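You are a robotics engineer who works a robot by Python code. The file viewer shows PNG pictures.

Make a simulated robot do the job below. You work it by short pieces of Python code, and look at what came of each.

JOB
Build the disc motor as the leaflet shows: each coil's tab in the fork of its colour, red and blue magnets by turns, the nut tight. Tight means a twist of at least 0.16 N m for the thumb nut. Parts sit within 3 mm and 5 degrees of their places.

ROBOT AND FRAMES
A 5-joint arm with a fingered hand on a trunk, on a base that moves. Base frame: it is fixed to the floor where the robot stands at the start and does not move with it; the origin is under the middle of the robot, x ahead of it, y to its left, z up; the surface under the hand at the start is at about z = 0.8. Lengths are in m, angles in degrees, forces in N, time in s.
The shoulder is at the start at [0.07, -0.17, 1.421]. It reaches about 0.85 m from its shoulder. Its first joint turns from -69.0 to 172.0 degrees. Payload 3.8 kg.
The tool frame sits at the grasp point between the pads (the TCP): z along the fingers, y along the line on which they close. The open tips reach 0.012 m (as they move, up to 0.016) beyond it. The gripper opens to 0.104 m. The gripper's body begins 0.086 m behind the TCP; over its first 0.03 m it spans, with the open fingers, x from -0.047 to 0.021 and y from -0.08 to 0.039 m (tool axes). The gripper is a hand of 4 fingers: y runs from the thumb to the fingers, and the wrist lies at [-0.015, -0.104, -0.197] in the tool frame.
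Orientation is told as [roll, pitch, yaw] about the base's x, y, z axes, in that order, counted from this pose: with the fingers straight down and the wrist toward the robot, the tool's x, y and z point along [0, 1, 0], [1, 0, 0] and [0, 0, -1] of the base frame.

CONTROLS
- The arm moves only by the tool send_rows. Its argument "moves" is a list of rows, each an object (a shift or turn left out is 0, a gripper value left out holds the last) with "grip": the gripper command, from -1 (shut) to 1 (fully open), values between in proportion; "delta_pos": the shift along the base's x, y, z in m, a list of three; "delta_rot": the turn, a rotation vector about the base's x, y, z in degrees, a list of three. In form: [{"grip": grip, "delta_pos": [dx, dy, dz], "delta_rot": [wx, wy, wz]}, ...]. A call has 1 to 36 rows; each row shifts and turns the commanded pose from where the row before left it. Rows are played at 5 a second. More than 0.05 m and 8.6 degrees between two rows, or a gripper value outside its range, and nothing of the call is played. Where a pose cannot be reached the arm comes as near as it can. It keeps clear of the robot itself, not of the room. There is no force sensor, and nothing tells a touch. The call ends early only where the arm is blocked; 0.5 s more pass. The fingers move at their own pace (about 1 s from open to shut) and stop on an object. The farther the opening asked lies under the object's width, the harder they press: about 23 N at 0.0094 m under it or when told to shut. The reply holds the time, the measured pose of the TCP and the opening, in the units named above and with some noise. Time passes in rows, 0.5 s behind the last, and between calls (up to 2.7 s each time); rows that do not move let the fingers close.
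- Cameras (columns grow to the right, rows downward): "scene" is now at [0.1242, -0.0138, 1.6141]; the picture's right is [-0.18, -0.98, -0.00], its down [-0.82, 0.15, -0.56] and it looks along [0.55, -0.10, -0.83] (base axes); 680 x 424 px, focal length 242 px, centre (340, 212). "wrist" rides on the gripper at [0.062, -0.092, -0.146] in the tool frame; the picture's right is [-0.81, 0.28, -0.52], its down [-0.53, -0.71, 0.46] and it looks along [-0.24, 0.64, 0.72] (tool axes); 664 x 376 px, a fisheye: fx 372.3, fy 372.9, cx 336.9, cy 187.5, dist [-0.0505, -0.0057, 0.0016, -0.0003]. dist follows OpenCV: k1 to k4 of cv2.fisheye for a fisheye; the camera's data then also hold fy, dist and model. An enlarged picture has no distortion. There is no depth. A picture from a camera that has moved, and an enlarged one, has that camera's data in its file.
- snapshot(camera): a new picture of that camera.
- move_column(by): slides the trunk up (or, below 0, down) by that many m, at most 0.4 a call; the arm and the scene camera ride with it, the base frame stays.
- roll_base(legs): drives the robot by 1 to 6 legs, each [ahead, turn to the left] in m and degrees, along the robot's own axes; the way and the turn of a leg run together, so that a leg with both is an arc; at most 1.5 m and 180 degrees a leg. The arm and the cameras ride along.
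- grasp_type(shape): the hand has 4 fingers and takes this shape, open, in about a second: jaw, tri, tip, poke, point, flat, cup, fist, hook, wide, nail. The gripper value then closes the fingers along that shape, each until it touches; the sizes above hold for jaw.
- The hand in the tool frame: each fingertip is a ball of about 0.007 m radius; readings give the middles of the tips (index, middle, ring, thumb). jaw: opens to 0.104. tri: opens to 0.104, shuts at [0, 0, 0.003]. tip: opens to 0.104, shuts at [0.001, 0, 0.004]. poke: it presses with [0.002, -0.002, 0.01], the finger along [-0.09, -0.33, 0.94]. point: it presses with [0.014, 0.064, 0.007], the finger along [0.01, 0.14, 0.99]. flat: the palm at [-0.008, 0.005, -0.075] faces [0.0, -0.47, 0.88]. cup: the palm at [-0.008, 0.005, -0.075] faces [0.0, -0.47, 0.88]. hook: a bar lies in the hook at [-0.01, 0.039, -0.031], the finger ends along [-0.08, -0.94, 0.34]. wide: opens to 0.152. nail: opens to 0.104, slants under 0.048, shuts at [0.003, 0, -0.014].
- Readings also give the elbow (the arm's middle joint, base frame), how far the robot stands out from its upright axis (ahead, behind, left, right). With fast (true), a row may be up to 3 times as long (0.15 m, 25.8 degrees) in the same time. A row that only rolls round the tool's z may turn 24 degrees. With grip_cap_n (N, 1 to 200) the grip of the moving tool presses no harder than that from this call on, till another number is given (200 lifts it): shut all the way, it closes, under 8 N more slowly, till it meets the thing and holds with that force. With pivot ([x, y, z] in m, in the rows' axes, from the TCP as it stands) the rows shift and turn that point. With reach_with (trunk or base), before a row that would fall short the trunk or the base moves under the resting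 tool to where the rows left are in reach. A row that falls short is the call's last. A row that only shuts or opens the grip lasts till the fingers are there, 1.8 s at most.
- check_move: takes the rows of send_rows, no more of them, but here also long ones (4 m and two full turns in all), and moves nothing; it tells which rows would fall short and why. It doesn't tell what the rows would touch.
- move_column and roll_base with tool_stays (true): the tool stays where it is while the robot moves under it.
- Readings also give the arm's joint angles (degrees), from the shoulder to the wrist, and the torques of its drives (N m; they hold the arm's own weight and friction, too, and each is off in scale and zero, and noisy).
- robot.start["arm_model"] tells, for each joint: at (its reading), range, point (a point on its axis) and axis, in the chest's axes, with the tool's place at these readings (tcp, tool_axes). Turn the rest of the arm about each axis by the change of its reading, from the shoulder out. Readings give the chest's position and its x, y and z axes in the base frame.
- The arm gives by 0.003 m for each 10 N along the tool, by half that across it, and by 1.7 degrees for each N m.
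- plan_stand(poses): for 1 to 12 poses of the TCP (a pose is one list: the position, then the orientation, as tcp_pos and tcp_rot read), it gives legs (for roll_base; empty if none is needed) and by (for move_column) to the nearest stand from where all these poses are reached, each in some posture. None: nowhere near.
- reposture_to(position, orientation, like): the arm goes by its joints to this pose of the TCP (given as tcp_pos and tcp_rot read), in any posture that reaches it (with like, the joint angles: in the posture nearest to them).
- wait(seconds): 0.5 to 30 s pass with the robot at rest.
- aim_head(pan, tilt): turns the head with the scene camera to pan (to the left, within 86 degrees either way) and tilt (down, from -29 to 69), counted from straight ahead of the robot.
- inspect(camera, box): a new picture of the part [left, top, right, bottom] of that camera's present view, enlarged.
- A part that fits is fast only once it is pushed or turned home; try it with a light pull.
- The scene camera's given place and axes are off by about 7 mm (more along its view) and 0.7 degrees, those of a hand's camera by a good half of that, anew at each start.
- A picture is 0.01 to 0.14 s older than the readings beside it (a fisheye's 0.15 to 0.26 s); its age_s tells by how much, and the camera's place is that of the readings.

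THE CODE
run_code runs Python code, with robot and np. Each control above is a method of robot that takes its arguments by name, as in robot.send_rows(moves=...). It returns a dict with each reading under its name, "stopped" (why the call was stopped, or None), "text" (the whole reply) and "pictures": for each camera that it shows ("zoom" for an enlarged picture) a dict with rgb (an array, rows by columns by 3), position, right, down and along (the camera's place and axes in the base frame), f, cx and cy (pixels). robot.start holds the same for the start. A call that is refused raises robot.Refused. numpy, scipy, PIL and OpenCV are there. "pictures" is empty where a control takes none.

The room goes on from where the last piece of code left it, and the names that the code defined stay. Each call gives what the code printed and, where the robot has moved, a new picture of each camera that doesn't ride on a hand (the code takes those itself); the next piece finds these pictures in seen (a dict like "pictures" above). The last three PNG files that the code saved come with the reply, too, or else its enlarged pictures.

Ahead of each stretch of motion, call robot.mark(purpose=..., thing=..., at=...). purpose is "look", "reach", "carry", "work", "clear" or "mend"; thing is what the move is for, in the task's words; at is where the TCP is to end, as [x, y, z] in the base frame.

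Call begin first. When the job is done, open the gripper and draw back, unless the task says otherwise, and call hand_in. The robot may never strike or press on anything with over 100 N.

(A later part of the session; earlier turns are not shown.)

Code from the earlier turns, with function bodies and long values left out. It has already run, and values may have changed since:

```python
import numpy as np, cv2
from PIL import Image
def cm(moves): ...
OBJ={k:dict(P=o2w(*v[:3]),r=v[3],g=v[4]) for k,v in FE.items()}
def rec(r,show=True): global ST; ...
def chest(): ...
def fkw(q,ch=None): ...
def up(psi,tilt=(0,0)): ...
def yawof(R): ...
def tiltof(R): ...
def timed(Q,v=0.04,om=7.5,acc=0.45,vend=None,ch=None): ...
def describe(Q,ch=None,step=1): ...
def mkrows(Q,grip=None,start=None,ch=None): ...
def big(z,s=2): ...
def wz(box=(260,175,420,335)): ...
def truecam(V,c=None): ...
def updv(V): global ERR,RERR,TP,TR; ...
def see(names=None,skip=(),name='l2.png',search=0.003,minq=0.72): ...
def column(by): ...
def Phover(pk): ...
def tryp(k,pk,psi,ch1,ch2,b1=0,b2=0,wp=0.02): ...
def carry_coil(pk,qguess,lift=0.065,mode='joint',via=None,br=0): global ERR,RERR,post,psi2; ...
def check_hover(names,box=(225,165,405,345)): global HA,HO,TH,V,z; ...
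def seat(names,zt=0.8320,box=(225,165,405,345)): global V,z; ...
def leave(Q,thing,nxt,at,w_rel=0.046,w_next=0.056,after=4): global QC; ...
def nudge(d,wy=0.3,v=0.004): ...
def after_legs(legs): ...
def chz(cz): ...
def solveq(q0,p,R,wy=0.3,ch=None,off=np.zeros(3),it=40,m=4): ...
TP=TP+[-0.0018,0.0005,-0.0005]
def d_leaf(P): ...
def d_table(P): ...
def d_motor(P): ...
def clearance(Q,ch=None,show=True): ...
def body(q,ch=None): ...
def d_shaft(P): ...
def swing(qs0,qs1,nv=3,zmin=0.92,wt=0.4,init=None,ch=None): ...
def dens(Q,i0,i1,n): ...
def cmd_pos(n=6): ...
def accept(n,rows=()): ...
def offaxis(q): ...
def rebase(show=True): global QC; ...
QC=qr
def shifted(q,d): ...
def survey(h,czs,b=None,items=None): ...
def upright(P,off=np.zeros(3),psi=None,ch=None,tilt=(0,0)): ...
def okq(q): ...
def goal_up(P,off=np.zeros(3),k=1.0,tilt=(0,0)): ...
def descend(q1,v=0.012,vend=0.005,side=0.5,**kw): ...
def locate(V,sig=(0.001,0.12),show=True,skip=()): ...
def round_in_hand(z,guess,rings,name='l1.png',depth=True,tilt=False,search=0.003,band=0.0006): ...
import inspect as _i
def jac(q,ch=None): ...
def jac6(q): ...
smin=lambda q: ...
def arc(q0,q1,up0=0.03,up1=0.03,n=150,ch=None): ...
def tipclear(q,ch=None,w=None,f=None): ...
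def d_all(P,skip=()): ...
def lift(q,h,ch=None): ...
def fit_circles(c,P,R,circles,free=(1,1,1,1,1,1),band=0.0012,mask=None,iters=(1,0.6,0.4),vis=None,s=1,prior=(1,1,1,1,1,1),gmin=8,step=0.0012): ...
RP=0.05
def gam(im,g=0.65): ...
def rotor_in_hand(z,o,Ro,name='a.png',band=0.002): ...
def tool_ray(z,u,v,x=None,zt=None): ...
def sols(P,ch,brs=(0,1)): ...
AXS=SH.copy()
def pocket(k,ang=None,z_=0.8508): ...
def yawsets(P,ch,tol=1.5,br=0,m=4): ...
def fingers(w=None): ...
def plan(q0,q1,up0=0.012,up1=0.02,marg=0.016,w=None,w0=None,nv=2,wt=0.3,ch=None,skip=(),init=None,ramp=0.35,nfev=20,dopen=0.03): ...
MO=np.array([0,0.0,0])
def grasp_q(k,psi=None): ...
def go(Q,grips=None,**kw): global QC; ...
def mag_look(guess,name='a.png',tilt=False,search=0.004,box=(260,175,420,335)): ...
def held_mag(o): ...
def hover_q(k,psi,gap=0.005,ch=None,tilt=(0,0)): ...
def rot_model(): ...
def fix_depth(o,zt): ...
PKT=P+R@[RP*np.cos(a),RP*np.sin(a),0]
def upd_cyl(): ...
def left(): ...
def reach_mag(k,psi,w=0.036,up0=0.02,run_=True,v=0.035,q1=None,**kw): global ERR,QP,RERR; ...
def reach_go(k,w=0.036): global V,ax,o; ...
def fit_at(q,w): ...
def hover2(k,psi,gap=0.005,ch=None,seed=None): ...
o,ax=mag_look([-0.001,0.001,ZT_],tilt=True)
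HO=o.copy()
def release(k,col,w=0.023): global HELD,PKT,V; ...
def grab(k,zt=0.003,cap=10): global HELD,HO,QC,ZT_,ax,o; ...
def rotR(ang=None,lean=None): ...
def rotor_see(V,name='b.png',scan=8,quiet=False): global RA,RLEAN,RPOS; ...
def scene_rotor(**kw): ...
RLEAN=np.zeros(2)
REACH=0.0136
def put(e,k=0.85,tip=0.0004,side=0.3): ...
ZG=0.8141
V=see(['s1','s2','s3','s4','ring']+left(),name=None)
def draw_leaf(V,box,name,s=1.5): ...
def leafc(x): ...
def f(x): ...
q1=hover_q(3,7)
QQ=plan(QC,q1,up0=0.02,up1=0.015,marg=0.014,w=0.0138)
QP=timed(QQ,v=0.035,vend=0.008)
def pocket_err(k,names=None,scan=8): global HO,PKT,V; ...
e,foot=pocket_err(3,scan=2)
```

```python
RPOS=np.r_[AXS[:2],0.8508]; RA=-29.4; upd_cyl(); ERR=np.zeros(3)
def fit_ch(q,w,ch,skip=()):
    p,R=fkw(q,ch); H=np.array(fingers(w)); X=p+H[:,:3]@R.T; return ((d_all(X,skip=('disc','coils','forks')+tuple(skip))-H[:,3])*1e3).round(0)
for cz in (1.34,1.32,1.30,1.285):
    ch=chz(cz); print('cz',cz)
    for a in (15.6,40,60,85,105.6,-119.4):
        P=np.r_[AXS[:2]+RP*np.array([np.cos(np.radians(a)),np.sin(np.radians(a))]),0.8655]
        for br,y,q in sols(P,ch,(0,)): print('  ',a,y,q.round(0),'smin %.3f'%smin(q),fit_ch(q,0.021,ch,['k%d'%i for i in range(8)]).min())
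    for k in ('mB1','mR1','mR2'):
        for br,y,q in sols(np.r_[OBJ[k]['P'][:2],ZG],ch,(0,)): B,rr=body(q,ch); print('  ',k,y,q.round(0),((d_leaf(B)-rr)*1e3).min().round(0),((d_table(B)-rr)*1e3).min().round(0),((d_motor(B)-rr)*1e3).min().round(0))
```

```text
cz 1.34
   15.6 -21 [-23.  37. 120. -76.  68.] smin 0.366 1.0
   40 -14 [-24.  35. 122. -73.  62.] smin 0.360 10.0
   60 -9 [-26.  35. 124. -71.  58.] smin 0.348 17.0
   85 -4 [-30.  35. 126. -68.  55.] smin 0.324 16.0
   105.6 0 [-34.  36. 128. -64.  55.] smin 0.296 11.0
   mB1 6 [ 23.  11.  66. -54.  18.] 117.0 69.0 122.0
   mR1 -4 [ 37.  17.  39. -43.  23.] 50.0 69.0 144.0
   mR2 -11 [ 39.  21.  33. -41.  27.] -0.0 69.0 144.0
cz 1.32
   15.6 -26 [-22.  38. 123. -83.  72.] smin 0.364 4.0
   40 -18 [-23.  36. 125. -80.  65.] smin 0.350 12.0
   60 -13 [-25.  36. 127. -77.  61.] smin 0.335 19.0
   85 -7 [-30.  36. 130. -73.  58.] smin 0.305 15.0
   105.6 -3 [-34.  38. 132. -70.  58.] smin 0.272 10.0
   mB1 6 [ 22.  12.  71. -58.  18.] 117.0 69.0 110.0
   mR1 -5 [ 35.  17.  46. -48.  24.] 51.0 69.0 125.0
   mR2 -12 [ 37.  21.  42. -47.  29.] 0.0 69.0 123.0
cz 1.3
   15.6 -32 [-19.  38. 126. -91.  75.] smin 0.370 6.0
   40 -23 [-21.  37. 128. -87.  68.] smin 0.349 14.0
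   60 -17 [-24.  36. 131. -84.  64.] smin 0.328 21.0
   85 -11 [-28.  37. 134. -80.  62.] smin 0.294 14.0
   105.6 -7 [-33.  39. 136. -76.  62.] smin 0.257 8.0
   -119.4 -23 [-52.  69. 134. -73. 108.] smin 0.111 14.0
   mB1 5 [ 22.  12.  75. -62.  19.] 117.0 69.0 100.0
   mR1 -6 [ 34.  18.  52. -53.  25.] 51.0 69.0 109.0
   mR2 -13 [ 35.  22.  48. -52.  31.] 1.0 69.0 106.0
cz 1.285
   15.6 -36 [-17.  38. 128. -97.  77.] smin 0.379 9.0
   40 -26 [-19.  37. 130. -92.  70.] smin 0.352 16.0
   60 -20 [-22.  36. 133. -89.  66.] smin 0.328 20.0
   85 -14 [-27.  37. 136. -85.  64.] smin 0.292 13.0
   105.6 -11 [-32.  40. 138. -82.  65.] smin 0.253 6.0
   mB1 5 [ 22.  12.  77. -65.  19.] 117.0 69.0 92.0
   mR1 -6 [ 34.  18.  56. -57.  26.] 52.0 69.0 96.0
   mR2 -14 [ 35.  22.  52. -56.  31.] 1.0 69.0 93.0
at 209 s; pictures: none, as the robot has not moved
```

```python
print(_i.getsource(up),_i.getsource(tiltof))
ch=chz(1.29)
for t in ((0,0),(0,4),(0,-4),(0,-6),(0,6),(0,8),(0,-8)):
    try:
        q=upright(np.r_[OBJ['mR2']['P'][:2],ZG+0.001],psi=-13,ch=ch,tilt=t); B,rr=body(q,ch); p,R=fkw(q,ch); q2=upright(pocket(2,z_=0.866),psi=-15,ch=ch,tilt=t)
        print(t,'yaw %.0f'%yawof(R),q.round(0),'z axis',R[:,2].round(2),((d_leaf(B)-rr)*1e3).round(0)[14:],'| pocket yaw %.0f'%yawof(fkw(q2,ch)[1]),q2.round(0),fit_ch(q2,0.021,ch,['k2']).min())
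    except Exception as ex: print(t,ex)
dz=chest()[0][2]-1.29; ERR=np.array([0.0005,0.0015,0.0003]); RERR=np.eye(3)
P=OBJ['mB1']['P']; q1=upright(np.array([P[0],P[1],ZG])-ERR,MO,psi=5,ch=ch); print(dz,fkw(q1)[0])
QQ=plan(QC,q1,w=0.036,w0=0.022,up0=0.03,up1=0.0001,dopen=0.025,marg=0.016); QP=timed(QQ,v=0.042); describe(QP); print(cm(mkrows(QP))); clearance(QP)
```

```text
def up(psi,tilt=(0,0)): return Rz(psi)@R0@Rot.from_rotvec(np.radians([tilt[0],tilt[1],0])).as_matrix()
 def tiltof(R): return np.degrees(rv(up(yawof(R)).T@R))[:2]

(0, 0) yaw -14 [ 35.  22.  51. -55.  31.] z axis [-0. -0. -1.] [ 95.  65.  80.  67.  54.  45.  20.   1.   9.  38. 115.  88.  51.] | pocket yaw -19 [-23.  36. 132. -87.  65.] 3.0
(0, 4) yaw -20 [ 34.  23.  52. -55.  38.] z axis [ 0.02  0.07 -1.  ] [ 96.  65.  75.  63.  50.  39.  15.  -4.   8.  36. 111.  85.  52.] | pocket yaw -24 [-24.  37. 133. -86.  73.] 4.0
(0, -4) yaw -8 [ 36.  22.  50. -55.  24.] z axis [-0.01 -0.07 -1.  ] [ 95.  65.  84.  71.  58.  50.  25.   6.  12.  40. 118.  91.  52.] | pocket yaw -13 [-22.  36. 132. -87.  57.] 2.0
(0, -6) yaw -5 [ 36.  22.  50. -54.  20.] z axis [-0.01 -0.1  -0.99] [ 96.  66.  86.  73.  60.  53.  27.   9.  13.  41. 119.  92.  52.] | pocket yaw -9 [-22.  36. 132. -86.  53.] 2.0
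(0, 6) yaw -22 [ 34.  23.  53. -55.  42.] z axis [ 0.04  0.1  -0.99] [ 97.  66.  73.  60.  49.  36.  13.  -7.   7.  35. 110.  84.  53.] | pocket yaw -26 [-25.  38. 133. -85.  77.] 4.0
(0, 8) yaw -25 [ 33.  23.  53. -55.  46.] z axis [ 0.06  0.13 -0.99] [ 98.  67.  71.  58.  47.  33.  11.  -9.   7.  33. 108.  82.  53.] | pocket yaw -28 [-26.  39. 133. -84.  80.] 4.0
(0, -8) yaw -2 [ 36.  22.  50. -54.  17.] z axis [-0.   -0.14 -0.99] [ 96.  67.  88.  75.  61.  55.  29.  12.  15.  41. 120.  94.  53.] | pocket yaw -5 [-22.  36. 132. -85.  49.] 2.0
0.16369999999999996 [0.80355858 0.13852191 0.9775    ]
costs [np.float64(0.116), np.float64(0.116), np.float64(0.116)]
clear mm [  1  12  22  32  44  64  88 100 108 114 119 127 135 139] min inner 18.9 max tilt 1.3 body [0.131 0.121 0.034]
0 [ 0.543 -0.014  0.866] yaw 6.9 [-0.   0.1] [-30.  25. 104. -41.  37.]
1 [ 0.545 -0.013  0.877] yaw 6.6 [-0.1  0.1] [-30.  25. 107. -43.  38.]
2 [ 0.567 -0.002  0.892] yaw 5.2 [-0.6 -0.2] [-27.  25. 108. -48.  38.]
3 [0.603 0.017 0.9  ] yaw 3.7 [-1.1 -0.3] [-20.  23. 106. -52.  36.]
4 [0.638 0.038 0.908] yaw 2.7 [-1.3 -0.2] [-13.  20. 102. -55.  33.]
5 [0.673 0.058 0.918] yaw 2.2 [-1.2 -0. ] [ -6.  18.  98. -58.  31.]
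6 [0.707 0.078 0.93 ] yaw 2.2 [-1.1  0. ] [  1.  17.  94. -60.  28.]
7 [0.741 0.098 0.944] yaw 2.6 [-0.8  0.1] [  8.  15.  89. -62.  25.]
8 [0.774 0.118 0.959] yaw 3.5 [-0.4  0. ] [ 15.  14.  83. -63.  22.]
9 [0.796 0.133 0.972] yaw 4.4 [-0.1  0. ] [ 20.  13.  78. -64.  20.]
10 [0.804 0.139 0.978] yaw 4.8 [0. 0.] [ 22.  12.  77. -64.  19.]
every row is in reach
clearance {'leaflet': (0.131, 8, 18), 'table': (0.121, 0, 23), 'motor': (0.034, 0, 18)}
at 209 s; pictures: scene
```

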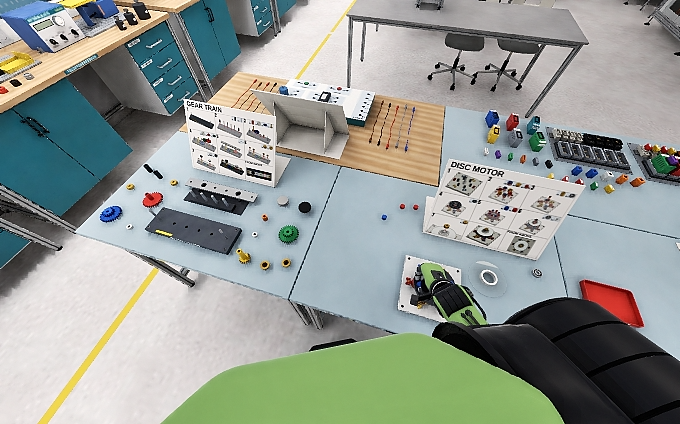

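```python
robot.mark(purpose='reach',thing='blue magnet',at=[0.804,0.14,ZG]); go(QP,[(0.025,0.036)])
column(1.2925-chest()[0][2]); rebase(); k='mB1'
V=see(['s1','s2','s3','s4']+left(),name=None); o,ax=mag_look(TR.T@(OBJ[k]['P']-TP)); print('map says',(TR.T@(OBJ[k]['P']-TP)*1e3).round(2))
```

```text
t 211.1 stop None tcp [0.8027, 0.1403, 0.9788] [0.0, 0.1, 5.0] w 0.0336 q [22.3, 12.3, 0.0, 76.7, 0.0, -64.3, 18.9] chest [0.1308, 0.1368, 1.4537] base [0.1334, 0.1369, 25.2]
q-qc [ 0.06 -0.1   0.04 -0.34 -0.39]
rebase by [-0.13  0.11  0.25] cmd-joints [ 0.79 -0.45  0.22]
t 213.5 stop None tcp [0.8038, 0.1388, 0.8183] [0.0, 0.0, 5.0] w 0.0336 q [22.2, 12.3, 0.0, 76.8, 0.0, -64.1, 19.0] chest [0.1302, 0.1381, 1.2942] base [0.1334, 0.1369, 25.2]
q-qc [-0.21 -0.05  0.25  0.16  0.11]
rebase by [-0.41  0.06 -1.65] cmd-joints [ 0.26 -0.65 -1.52]
view shift [ 0.61 -0.41 -0.03] [-0.01 -0.02 -0.  ] {'mB1': (0.01, 0.04)}
true tcp [0.8029 0.1408 0.8169] yaw 5.07 tilt [ 0.12 -0.05] err [0.28 0.89 0.27] [0.08 0.07 0.03] true-joints [ 0.54  0.24 -1.25] true-read [-0.85  2.01 -1.36]
in tool [-0.63  0.66  5.31] axis [-0. -0.] r 9.97 [(90, 0.01), (49, 0.01), (30, -0.05)]
map says [-0.88  1.05  5.91]
at 214 s; pictures: scene, a.png
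```

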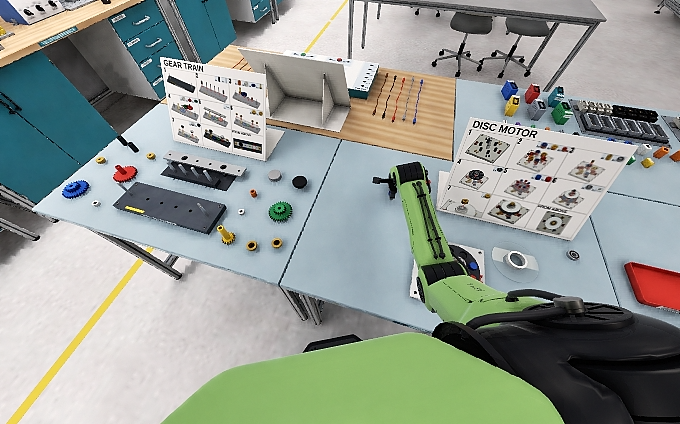

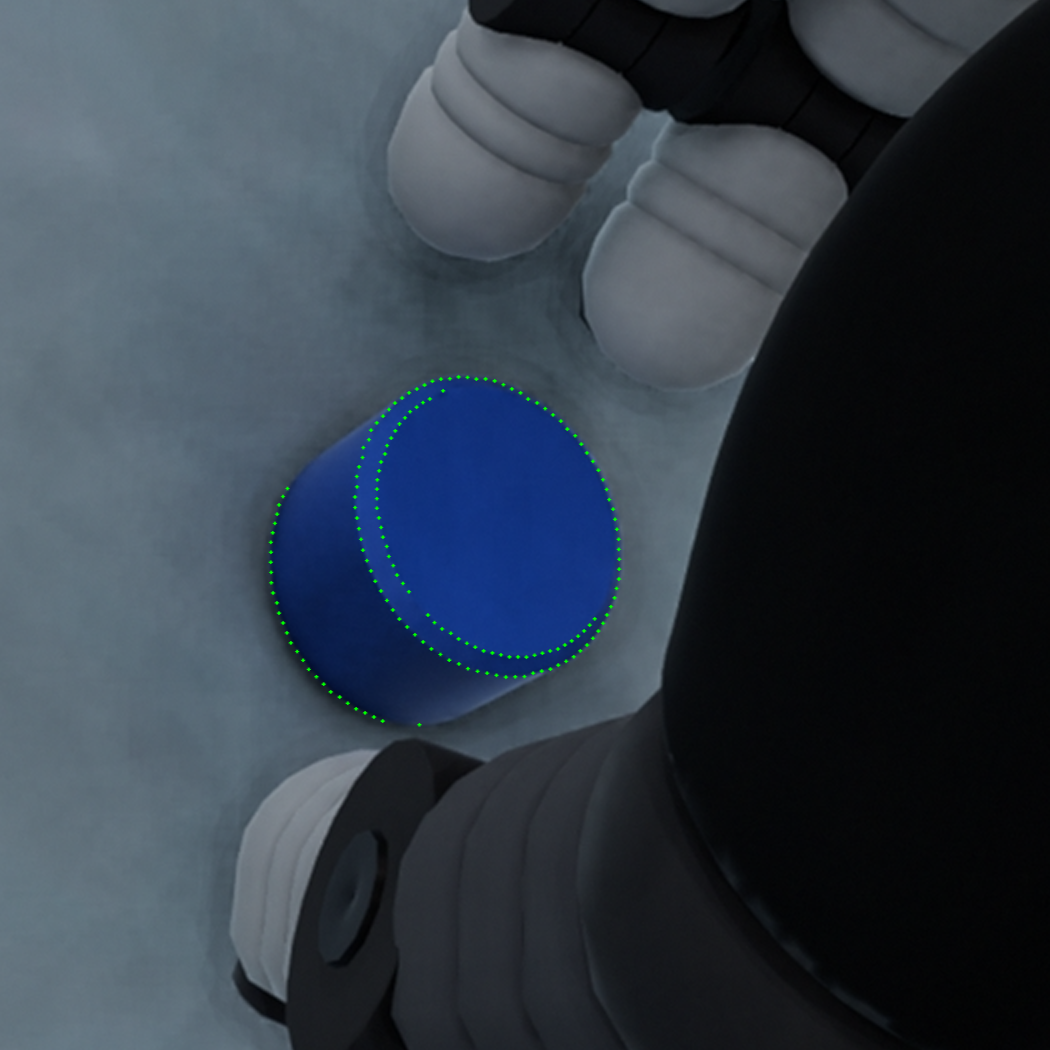

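```python
o[2]=0.0055; grab('mB1')
ERR=np.array([-0.0004,0.0012,0.0003]); RERR=np.eye(3)
q1=hover_q(1,-35); print(fit_at(lift(q1,-0.006),0.021))
QQ=plan(QC,q1,up0=0.02,up1=0.015,marg=0.014,w=0.0138); QP=timed(QQ,v=0.035,vend=0.008); describe(QP,step=2); clearance(QP); print(cm(mkrows(QP)))
```

```text
t 215.0 stop None tcp [0.8024, 0.1411, 0.8136] [-0.1, 0.2, 5.2] w 0.0135 q [22.2, 12.1, 0.0, 76.3, 0.0, -63.7, 18.9] chest [0.1305, 0.1381, 1.2942] base [0.1334, 0.1369, 25.2]
rebase by [-0.15  0.06  0.32] cmd-joints [ 0.96 -2.07 -0.7 ]
no features
true tcp [0.8025 0.143  0.8154] yaw 5.15 tilt [0.24 0.16] err [-0.25  2.95  1.02] [0.31 0.09 0.05] true-joints [0.71 0.89 0.32] true-read [0.06 1.85 1.75]
in tool [-2.09  0.28  3.09] axis [2.61 0.27] r 10.17 [(53, 0.01), (28, -0.01), (16, 0.0)]
depth by the map 4.35 [[0.0095, 0.0098, 0.0049], [-0.0082, 0.0143, 0.0041], [-0.025, -0.0066, -0.0552], [0.0005, -0.0179, 0.0027]]
[36.6 47.4 51.7 57.1 65.6 29.9 37.5 42.2 48.5 58.2  2.2  5.8 10.1 22.5
 26.2]
costs [np.float64(0.13), np.float64(0.13), np.float64(0.13)]
clear mm [-1 11 19 25 31 37 42 38 43 47 26 14 13  7] min inner 13.5 max tilt 1.2 body [0.075 0.069 0.041]
0 [0.803 0.14  0.814] yaw 5.1 [ 0.2 -0.2] [ 22.  12.  76. -63.  19.]
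2 [0.789 0.121 0.834] yaw 1.1 [0.4 0.3] [ 19.  14.  84. -70.  24.]
4 [0.746 0.072 0.85 ] yaw -8.6 [0.6 1.1] [ 10.  20.  99. -78.  36.]
6 [0.701 0.026 0.868] yaw -18.1 [0.2 1. ] [  1.  26. 111. -86.  49.]
8 [ 0.653 -0.014  0.878] yaw -27.8 [-0.   0.5] [ -7.  33. 121. -93.  63.]
10 [ 0.624 -0.036  0.881] yaw -33.5 [-0.2  0.1] [-13.  36. 126. -97.  72.]
12 [ 0.609 -0.046  0.878] yaw -35.9 [-0.2 -0.1] [-16.  38. 128. -98.  76.]
14 [ 0.606 -0.049  0.872] yaw -35.7 [-0. -0.] [-17.  38. 127. -96.  77.]
clearance {'leaflet': (0.076, 4, 18), 'table': (0.069, 0, 23), 'motor': (0.039, 14, 23)}
every row is in reach
at 215 s; pictures: scene, a.png
```

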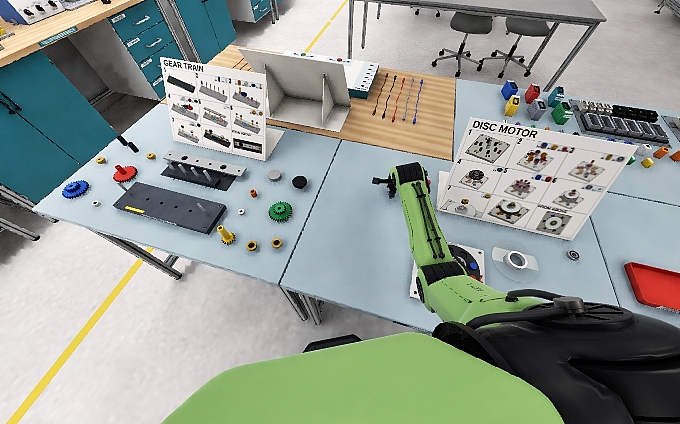

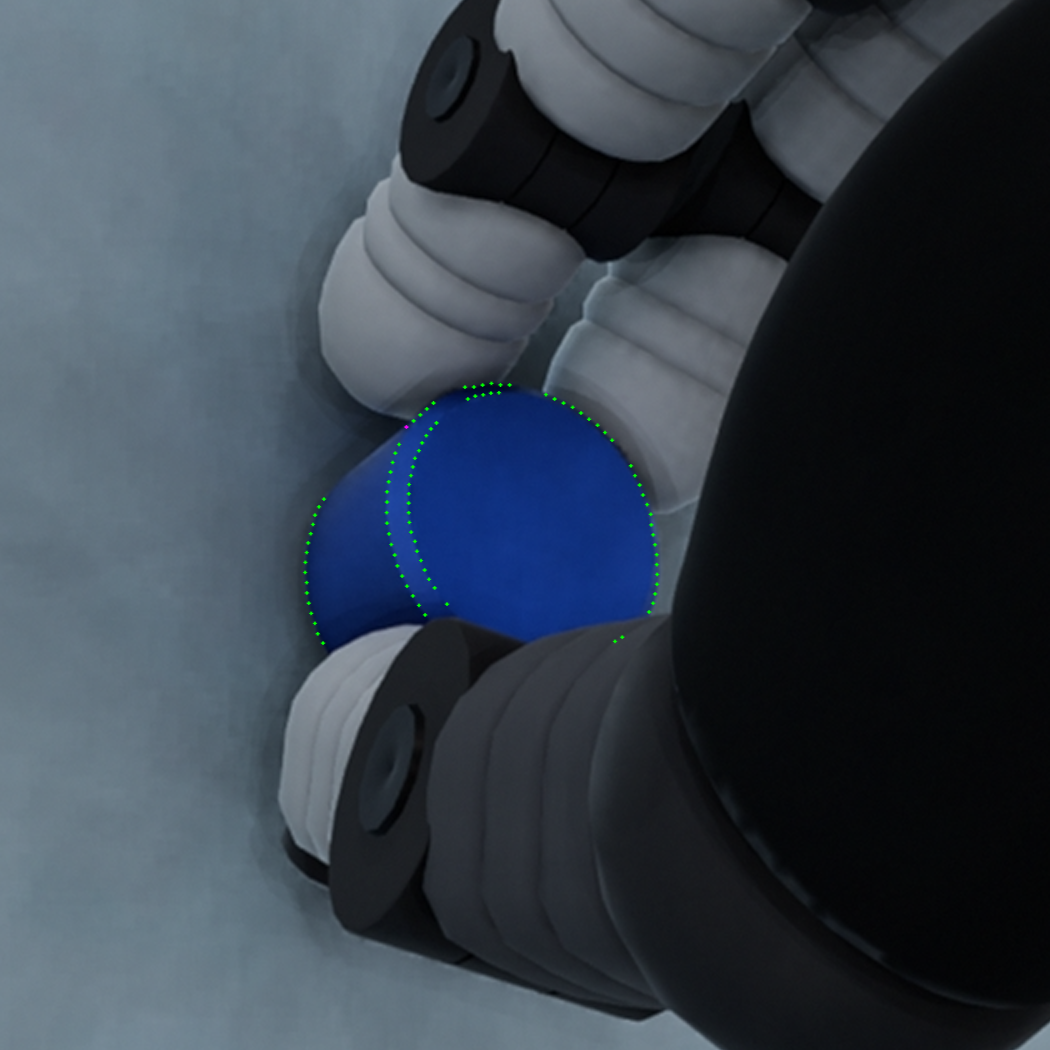

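```python
robot.mark(purpose='carry',thing='blue magnet',at=[float(x) for x in pocket(1,z_=0.865)]); go(QP)
e,foot=pocket_err(1,scan=2)
```

```text
t 218.8 stop None tcp [0.6041, -0.0487, 0.8705] [0.1, 0.4, -35.6] w 0.0128 q [-17.2, 37.5, 0.0, 127.6, 0.0, -96.5, 76.8] chest [0.1305, 0.138, 1.2942] base [0.1334, 0.1369, 25.2]
q-qc [-0.06 -0.34  0.46 -0.36 -0.14]
rebase by [-0.03  0.03 -0.27] cmd-joints [ 2.44 -2.36 -0.7 ]
view shift [ 0.11 -0.48  0.03] [-0.02 -0.01 -0.01] {'s1': (0.01, 0.09)}
true tcp [ 0.6042 -0.047   0.8715] yaw -35.80 tilt [0.27 0.13] err [-1.36  1.6   0.13] [ 0.24  0.13 -0.07] true-joints [ 1.08 -0.76 -0.57] true-read [0.09 1.68 0.96]
rotor off [0.04 0.93 1.53] lean [0.31 0.12] angle -29.94 [68, 53, 30, 0, 8, 34, 5, 0, 7, 56, 10]
in tool [-2.52  0.14  1.89] axis [-0.03  1.44] r 9.89 [(43, 0.01), (18, -0.02), (15, 0.01)]
foot - pocket [-1.75  0.47  5.22] lean [ 1.3 -1.1] fingertips over the disc 6.6
at 219 s; pictures: scene, b.png, a.png
```

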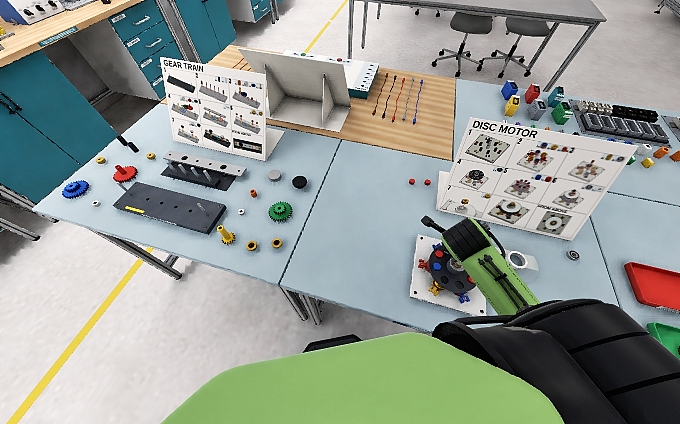

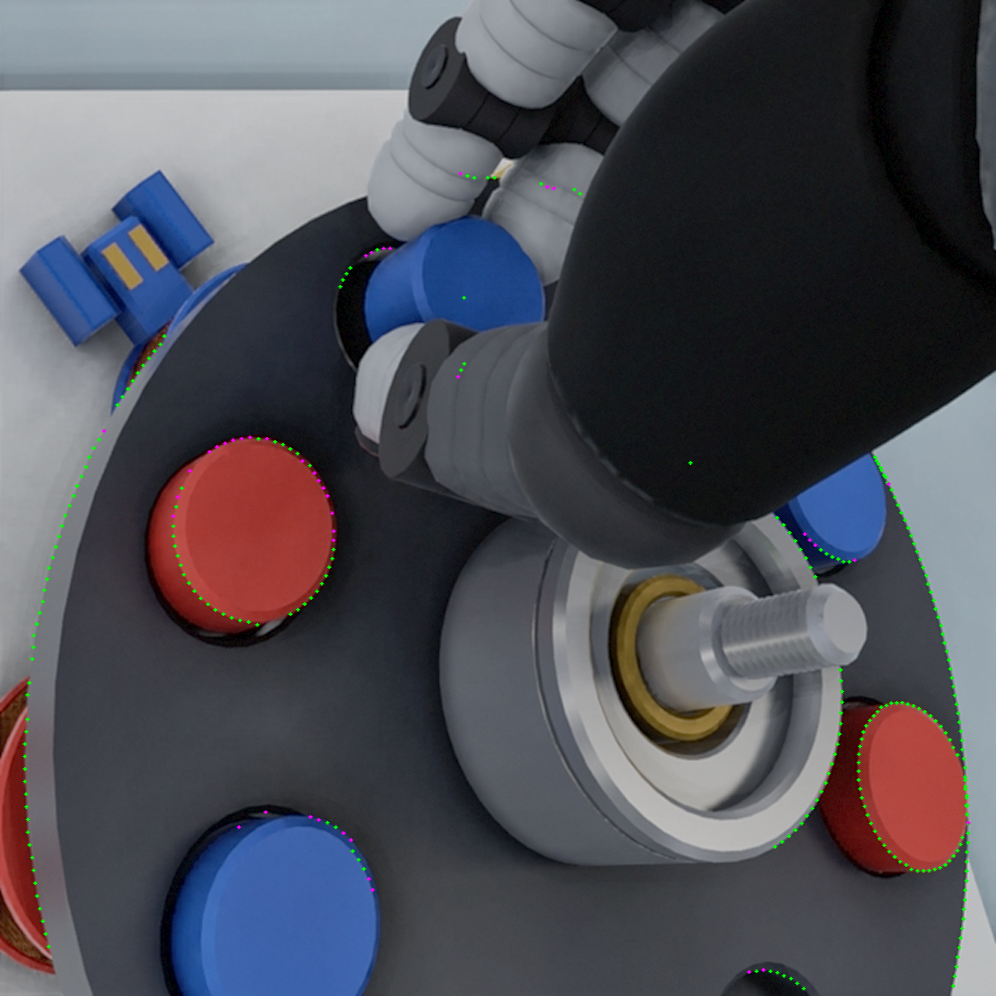

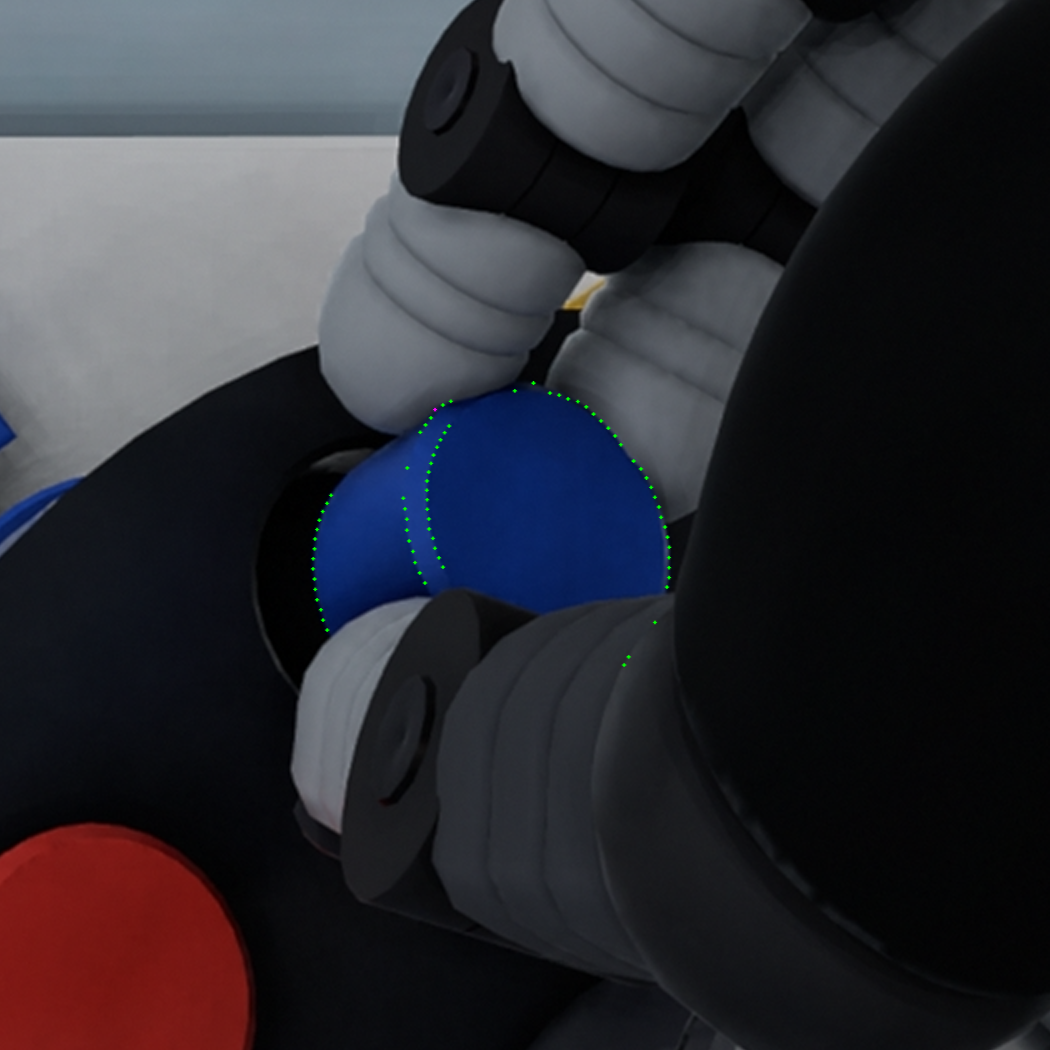

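```python
put(e,k=0.95,tip=0.0003); e,foot=pocket_err(1,scan=2)
```

```text
shift [ 1.66 -0.44 -6.32] [ 0. -0. -0. -0. -0. -0.]
t 220.0 stop None tcp [0.6079, -0.0481, 0.8668] [0.1, 0.1, -34.4] w 0.0129 q [-17.4, 37.6, 0.0, 126.4, 0.0, -94.3, 75.8] chest [0.1303, 0.138, 1.2942] base [0.1334, 0.1369, 25.2]
q-qc [ 0.29 -0.19  0.35 -0.5  -0.28]
rebase by [ 0.33  0.02 -0.06] cmd-joints [ 0.39 -1.9  -2.12]
[4.16, 6.7, -0.65, 4.09, 0.09, 0.27, -0.09]
view shift [ 0.65  1.57 -0.24] [ 0.07 -0.03  0.03] {'s1': (0.03, 0.08)}
true tcp [ 0.6079 -0.047   0.8667] yaw -34.25 tilt [0.15 0.23] err [0.55 2.09 1.68] [0.25 0.02 0.03] true-joints [ 0.94  0.19 -0.44] true-read [ 0.02  1.15 -0.12]
rotor off [0.71 0.17 0.89] lean [0.18 0.11] angle -29.54 [67, 55, 34, 0, 4, 38, 6, 0, 0, 57, 18]
in tool [-2.39 -0.12  1.51] axis [-0.01  1.54] r 9.86 [(41, 0.02), (19, -0.01), (15, -0.02)]
foot - pocket [1.31 0.89 0.93] lean [ 1.3 -1.2] fingertips over the disc 1.9
at 220 s; pictures: scene, b.png, a.png
```

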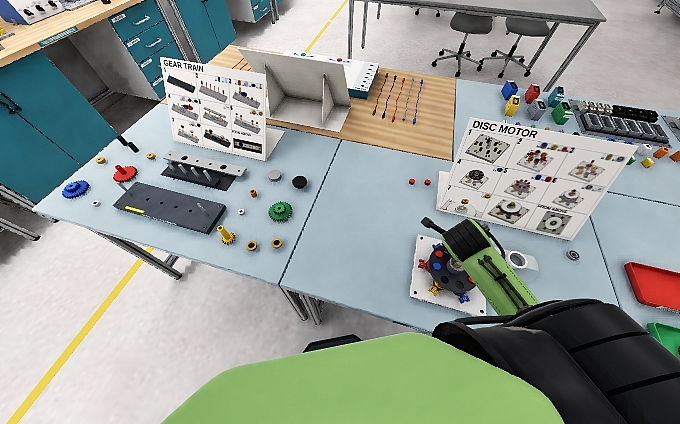

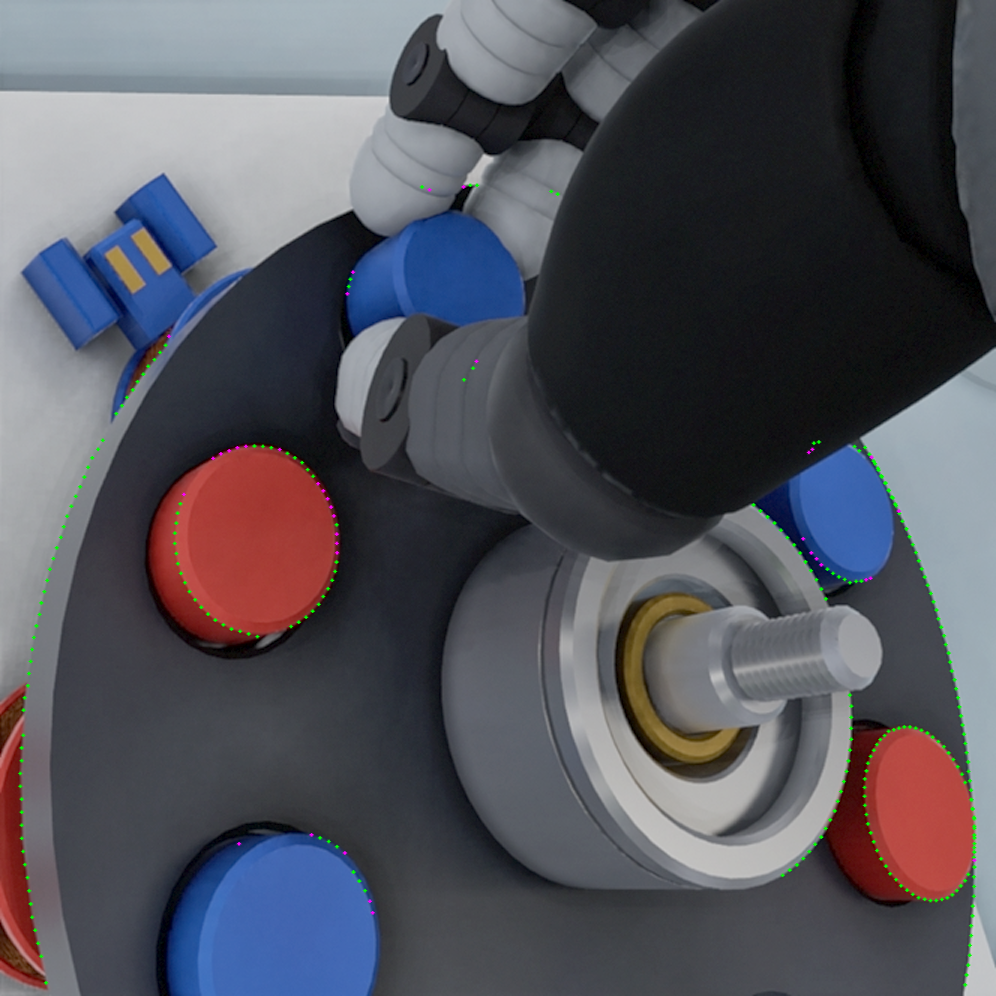

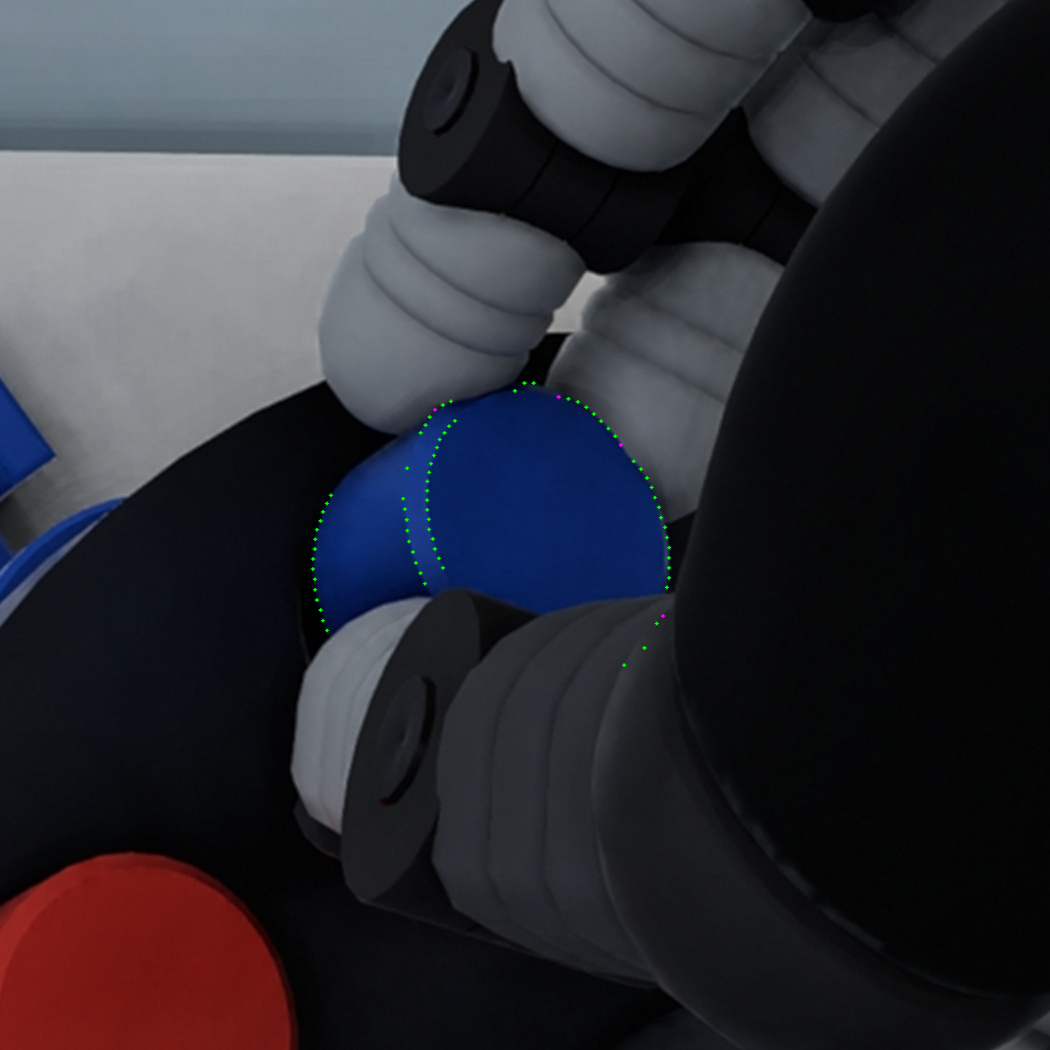

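```python
robot.mark(purpose='work',thing='blue magnet',at=[float(x) for x in pocket(1,z_=0.865)])
nudge([-0.0012,-0.0006,-0.0015]); rebase(); e,foot=pocket_err(1,scan=2)
if np.hypot(*e[:2])<0.0008 and e[2]<0: release(1,'blue',w=0.021)
```

```text
nudge [-1.2 -0.6 -1.5] [-0.04 -0.01 -0.11]
t 220.7 stop None tcp [0.6063, -0.0492, 0.8642] [0.1, 0.2, -34.3] w 0.0132 q [-17.8, 37.6, 0.0, 126.4, 0.0, -93.9, 76.0] chest [0.1304, 0.1381, 1.2942] base [0.1334, 0.1369, 25.2]
q-qc [ 0.27 -0.29  0.43 -0.62 -0.22]
rebase by [-0.03 -0.03  0.21] cmd-joints [ 0.7  -2.42 -1.73]
view shift [0.78 0.13 0.2 ] [ 0.   -0.04  0.01] {'s1': (0.02, 0.09)}
true tcp [ 0.6065 -0.0473  0.8644] yaw -34.22 tilt [0.15 0.26] err [0.34 2.28 0.71] [0.22 0.01 0.01] true-joints [ 1.03 -0.14 -1.03] true-read [0.24 1.9  0.17]
rotor off [0.29 0.67 0.66] lean [0.35 0.1 ] angle -30.09 [67, 53, 34, 2, 7, 42, 6, 0, 0, 57, 16]
in tool [-2.61  0.15  1.93] axis [0.05 1.56] r 9.80 [(46, 0.0), (20, -0.0), (15, -0.01)]
foot - pocket [ 0.31  0.06 -1.58] lean [ 1.3 -1.1] fingertips over the disc -0.1
t 221.8 stop None tcp [0.6062, -0.0491, 0.8642] [0.1, 0.2, -34.3] w 0.0206 q [-17.8, 37.6, 0.0, 126.4, 0.0, -93.9, 76.0] chest [0.1304, 0.138, 1.2942] base [0.1334, 0.1369, 25.2]
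view shift [0.31 0.01 0.03] [ 0.   -0.02  0.  ] {'s1': (0.01, 0.09)}
true tcp [ 0.6058 -0.0473  0.8642] yaw -34.23 tilt [0.19 0.24] err [-0.41  2.34  0.46] [ 0.22  0.07 -0.01] true-joints [ 0.29 -0.08 -1.28] true-read [-0.36  1.77 -0.04]
rotor off [0.13 0.84 1.34] lean [0.99 0.55] angle -30.02 [59, 50, 31, 0, 39, 40, 9, 0, 0, 56, 14]
0.007 [0.02 0.11 7.  ] 10.0 0.74
0.009 [-0.48  1.45  9.  ] 9.86 0.73
at 222 s; pictures: scene, b.png, a.png
```

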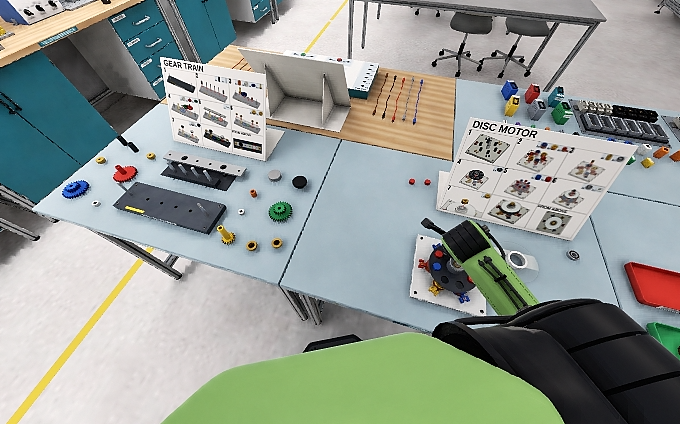

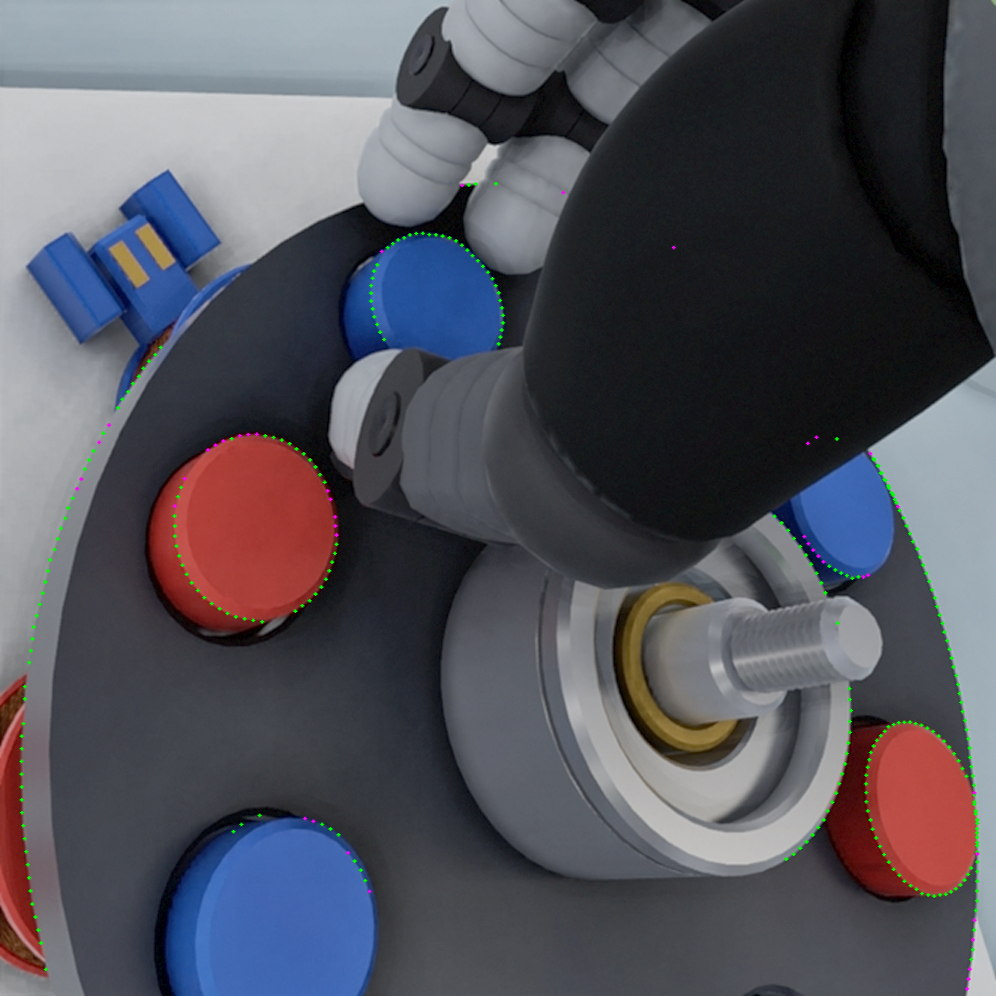

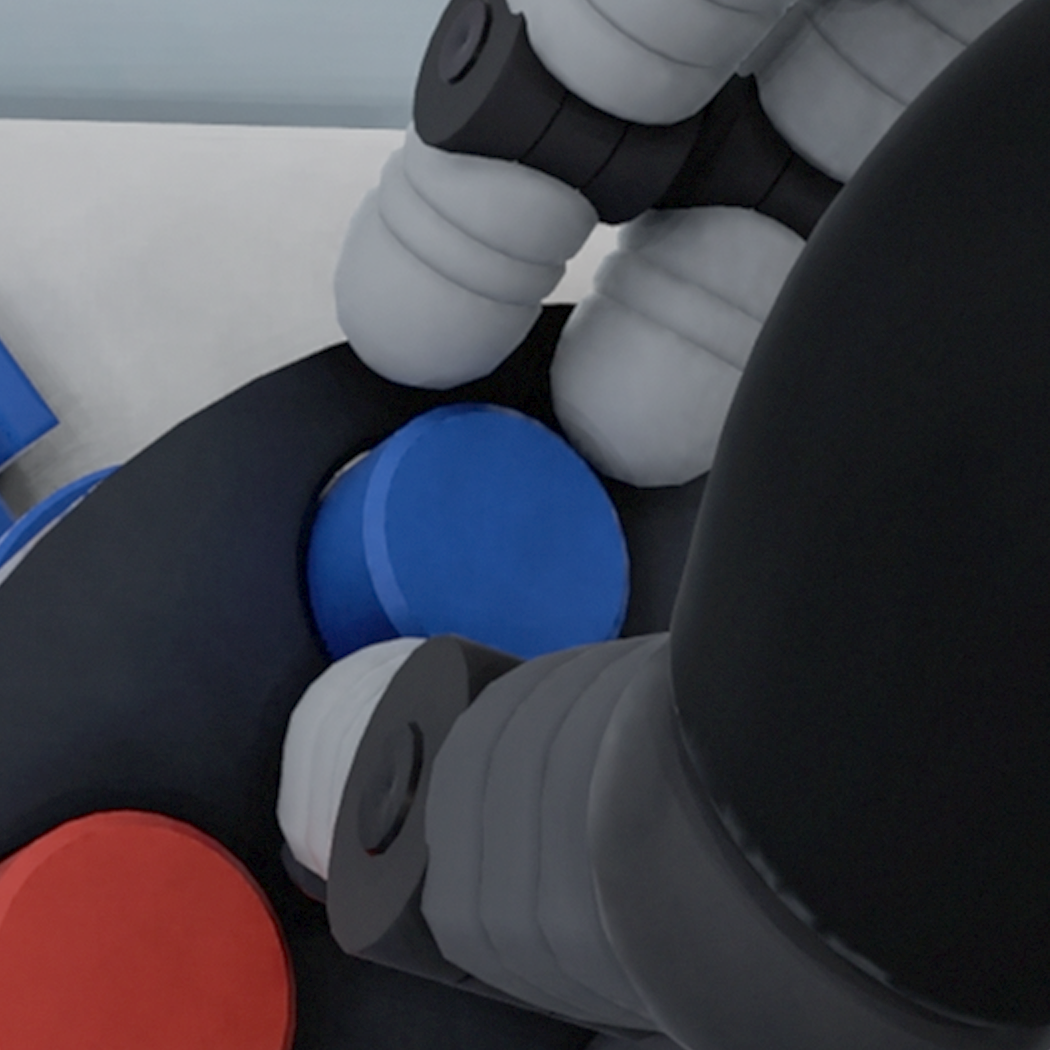

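```python
print(ST['fingertips']); OF=np.array([-0.001,0.0008,0]); E0=np.array([-0.0003,0.0017,0.0002])
p,R=fkw(QC); s0=p+R@OF+E0-AXS; a0=np.degrees(np.arctan2(s0[1],s0[0])); r0=np.hypot(*s0[:2]); print(a0,r0,s0[2])
QQ=[QC.copy()]; a1=110
for t in np.linspace(0,1,60)[1:]:
    a=np.radians(a0+(a1-a0)*t); u=min(1,t*6); u=u*u*(3-2*u); r_=r0+(RP-r0)*u; P=np.r_[AXS[:2]+r_*np.array([np.cos(a),np.sin(a)]),s0[2]+(0.8661-s0[2])*u]-E0; q=QQ[-1]
    for _ in range(3): q,e_=solveq(q,P,up(yawof(fkw(q)[1])),0.03,None,OF)
    QQ.append(q)
QP=timed(np.array(QQ),v=0.007,acc=0.3); describe(QP,step=2); print(cm(mkrows(QP)))
ERR=E0; print([float(fit_ch(q,0.021,None,['k%d'%i for i in range(8)]).min()) for q in QP])
for a in (-112,-116,-120):
    P=np.r_[AXS[:2]+RP*np.array([np.cos(np.radians(a)),np.sin(np.radians(a))]),0.8655]; print(a,yawsets(P,chest()),[(y,q.round(0)) for br,y,q in sols(P,chest())])
```

```text
[[0.0087, 0.0132, 0.0044], [-0.0079, 0.0162, 0.0042], [-0.0255, -0.0051, -0.0656], [0.0003, -0.019, 0.0022]]
15.041308928865368 0.051823853352576624 0.8639061481112021
0 [ 0.606 -0.05   0.864] yaw -34.2 [0.  0.1] [-18.  38. 126. -93.  76.]
2 [ 0.605 -0.046  0.864] yaw -32.2 [ 0. -0.] [-18.  38. 127. -92.  75.]
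4 [ 0.598 -0.037  0.866] yaw -27.8 [ 0. -0.] [-20.  37. 128. -91.  72.]
6 [ 0.59  -0.026  0.866] yaw -22.6 [ 0. -0.] [-21.  37. 130. -88.  68.]
8 [ 0.579 -0.019  0.866] yaw -18.2 [ 0. -0.] [-24.  37. 132. -86.  65.]
10 [ 0.567 -0.014  0.866] yaw -14.5 [-0. -0.] [-26.  37. 134. -83.  64.]
12 [ 0.554 -0.013  0.866] yaw -11.4 [-0. -0.] [-29.  38. 135. -81.  63.]
14 [ 0.543 -0.015  0.866] yaw -9.0 [-0. -0.] [-33.  40. 137. -79.  64.]
16 [ 0.539 -0.016  0.866] yaw -8.2 [0. 0.] [-34.  41. 137. -78.  64.]
every row is in reach
[8.0, 8.0, 9.0, 10.0, 12.0, 15.0, 17.0, 19.0, 19.0, 17.0, 15.0, 13.0, 11.0, 9.0, 7.0, 5.0, 5.0]
-112 [[-24, -20]] []
-116 [[-24, -22]] []
-120 [[-26, -22]] [(-23, array([-55.,  74., 135., -73., 114.]))]
at 222 s; pictures: scene
```

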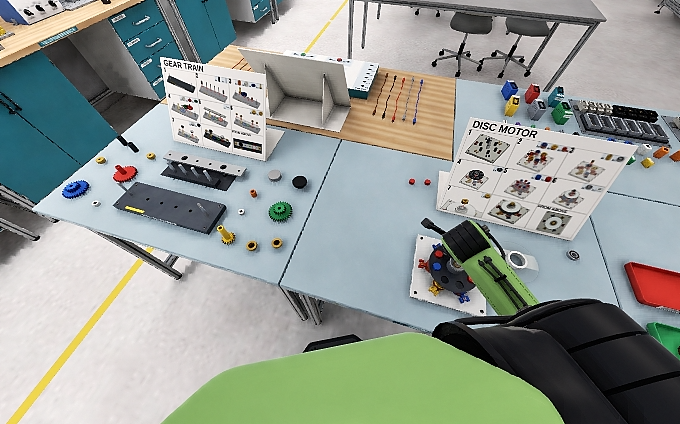

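```python
robot.mark(purpose='work',thing='rotor',at=[0.539,-0.016,0.866]); go(QP); RA+=93; RPOS=np.r_[AXS[:2],0.8508]; RLEAN=np.zeros(2)
V=see(['s1','s2','s3','s4','ring']+left(),name=None); P,R=rotor_see(V,scan=6); upd_cyl(); print(ST['joint torques'])
z=wz(); Image.fromarray(gam(big(z))[150:1200,100:1150]).save('a.png')
```

```text
t 225.3 stop None tcp [0.5374, -0.0151, 0.8653] [0.1, 0.1, -8.1] w 0.0202 q [-33.4, 40.1, 0.0, 137.4, 0.0, -78.0, 63.7] chest [0.1303, 0.1379, 1.2942] base [0.1334, 0.1369, 25.2]
q-qc [ 0.56 -0.8   0.15 -0.43 -0.78]
rebase by [ 0.07  0.09 -0.06] cmd-joints [-0.33 -2.97 -0.94]
view shift [-0.15  0.68 -0.35] [0.04 0.02 0.03] {'s1': (0.02, 0.07)}
true tcp [ 0.539  -0.0133  0.865 ] yaw -8.12 tilt [0.15 0.2 ] err [ 0.46  2.99 -0.84] [0.06 0.2  0.03] true-joints [ 0.13  0.03 -1.78] true-read [ 1.56  1.76 -0.31]
rotor off [ 0.02 -0.56  0.27] lean [-0.29  0.85] angle 61.97 [100, 81, 7, 7, 5, 30, 25, 23, 12, 2, 4]
[1.24, 4.74, -0.69, 4.09, 0.09, 0.2, -0.09]
at 225 s; pictures: scene, b.png, a.png
```

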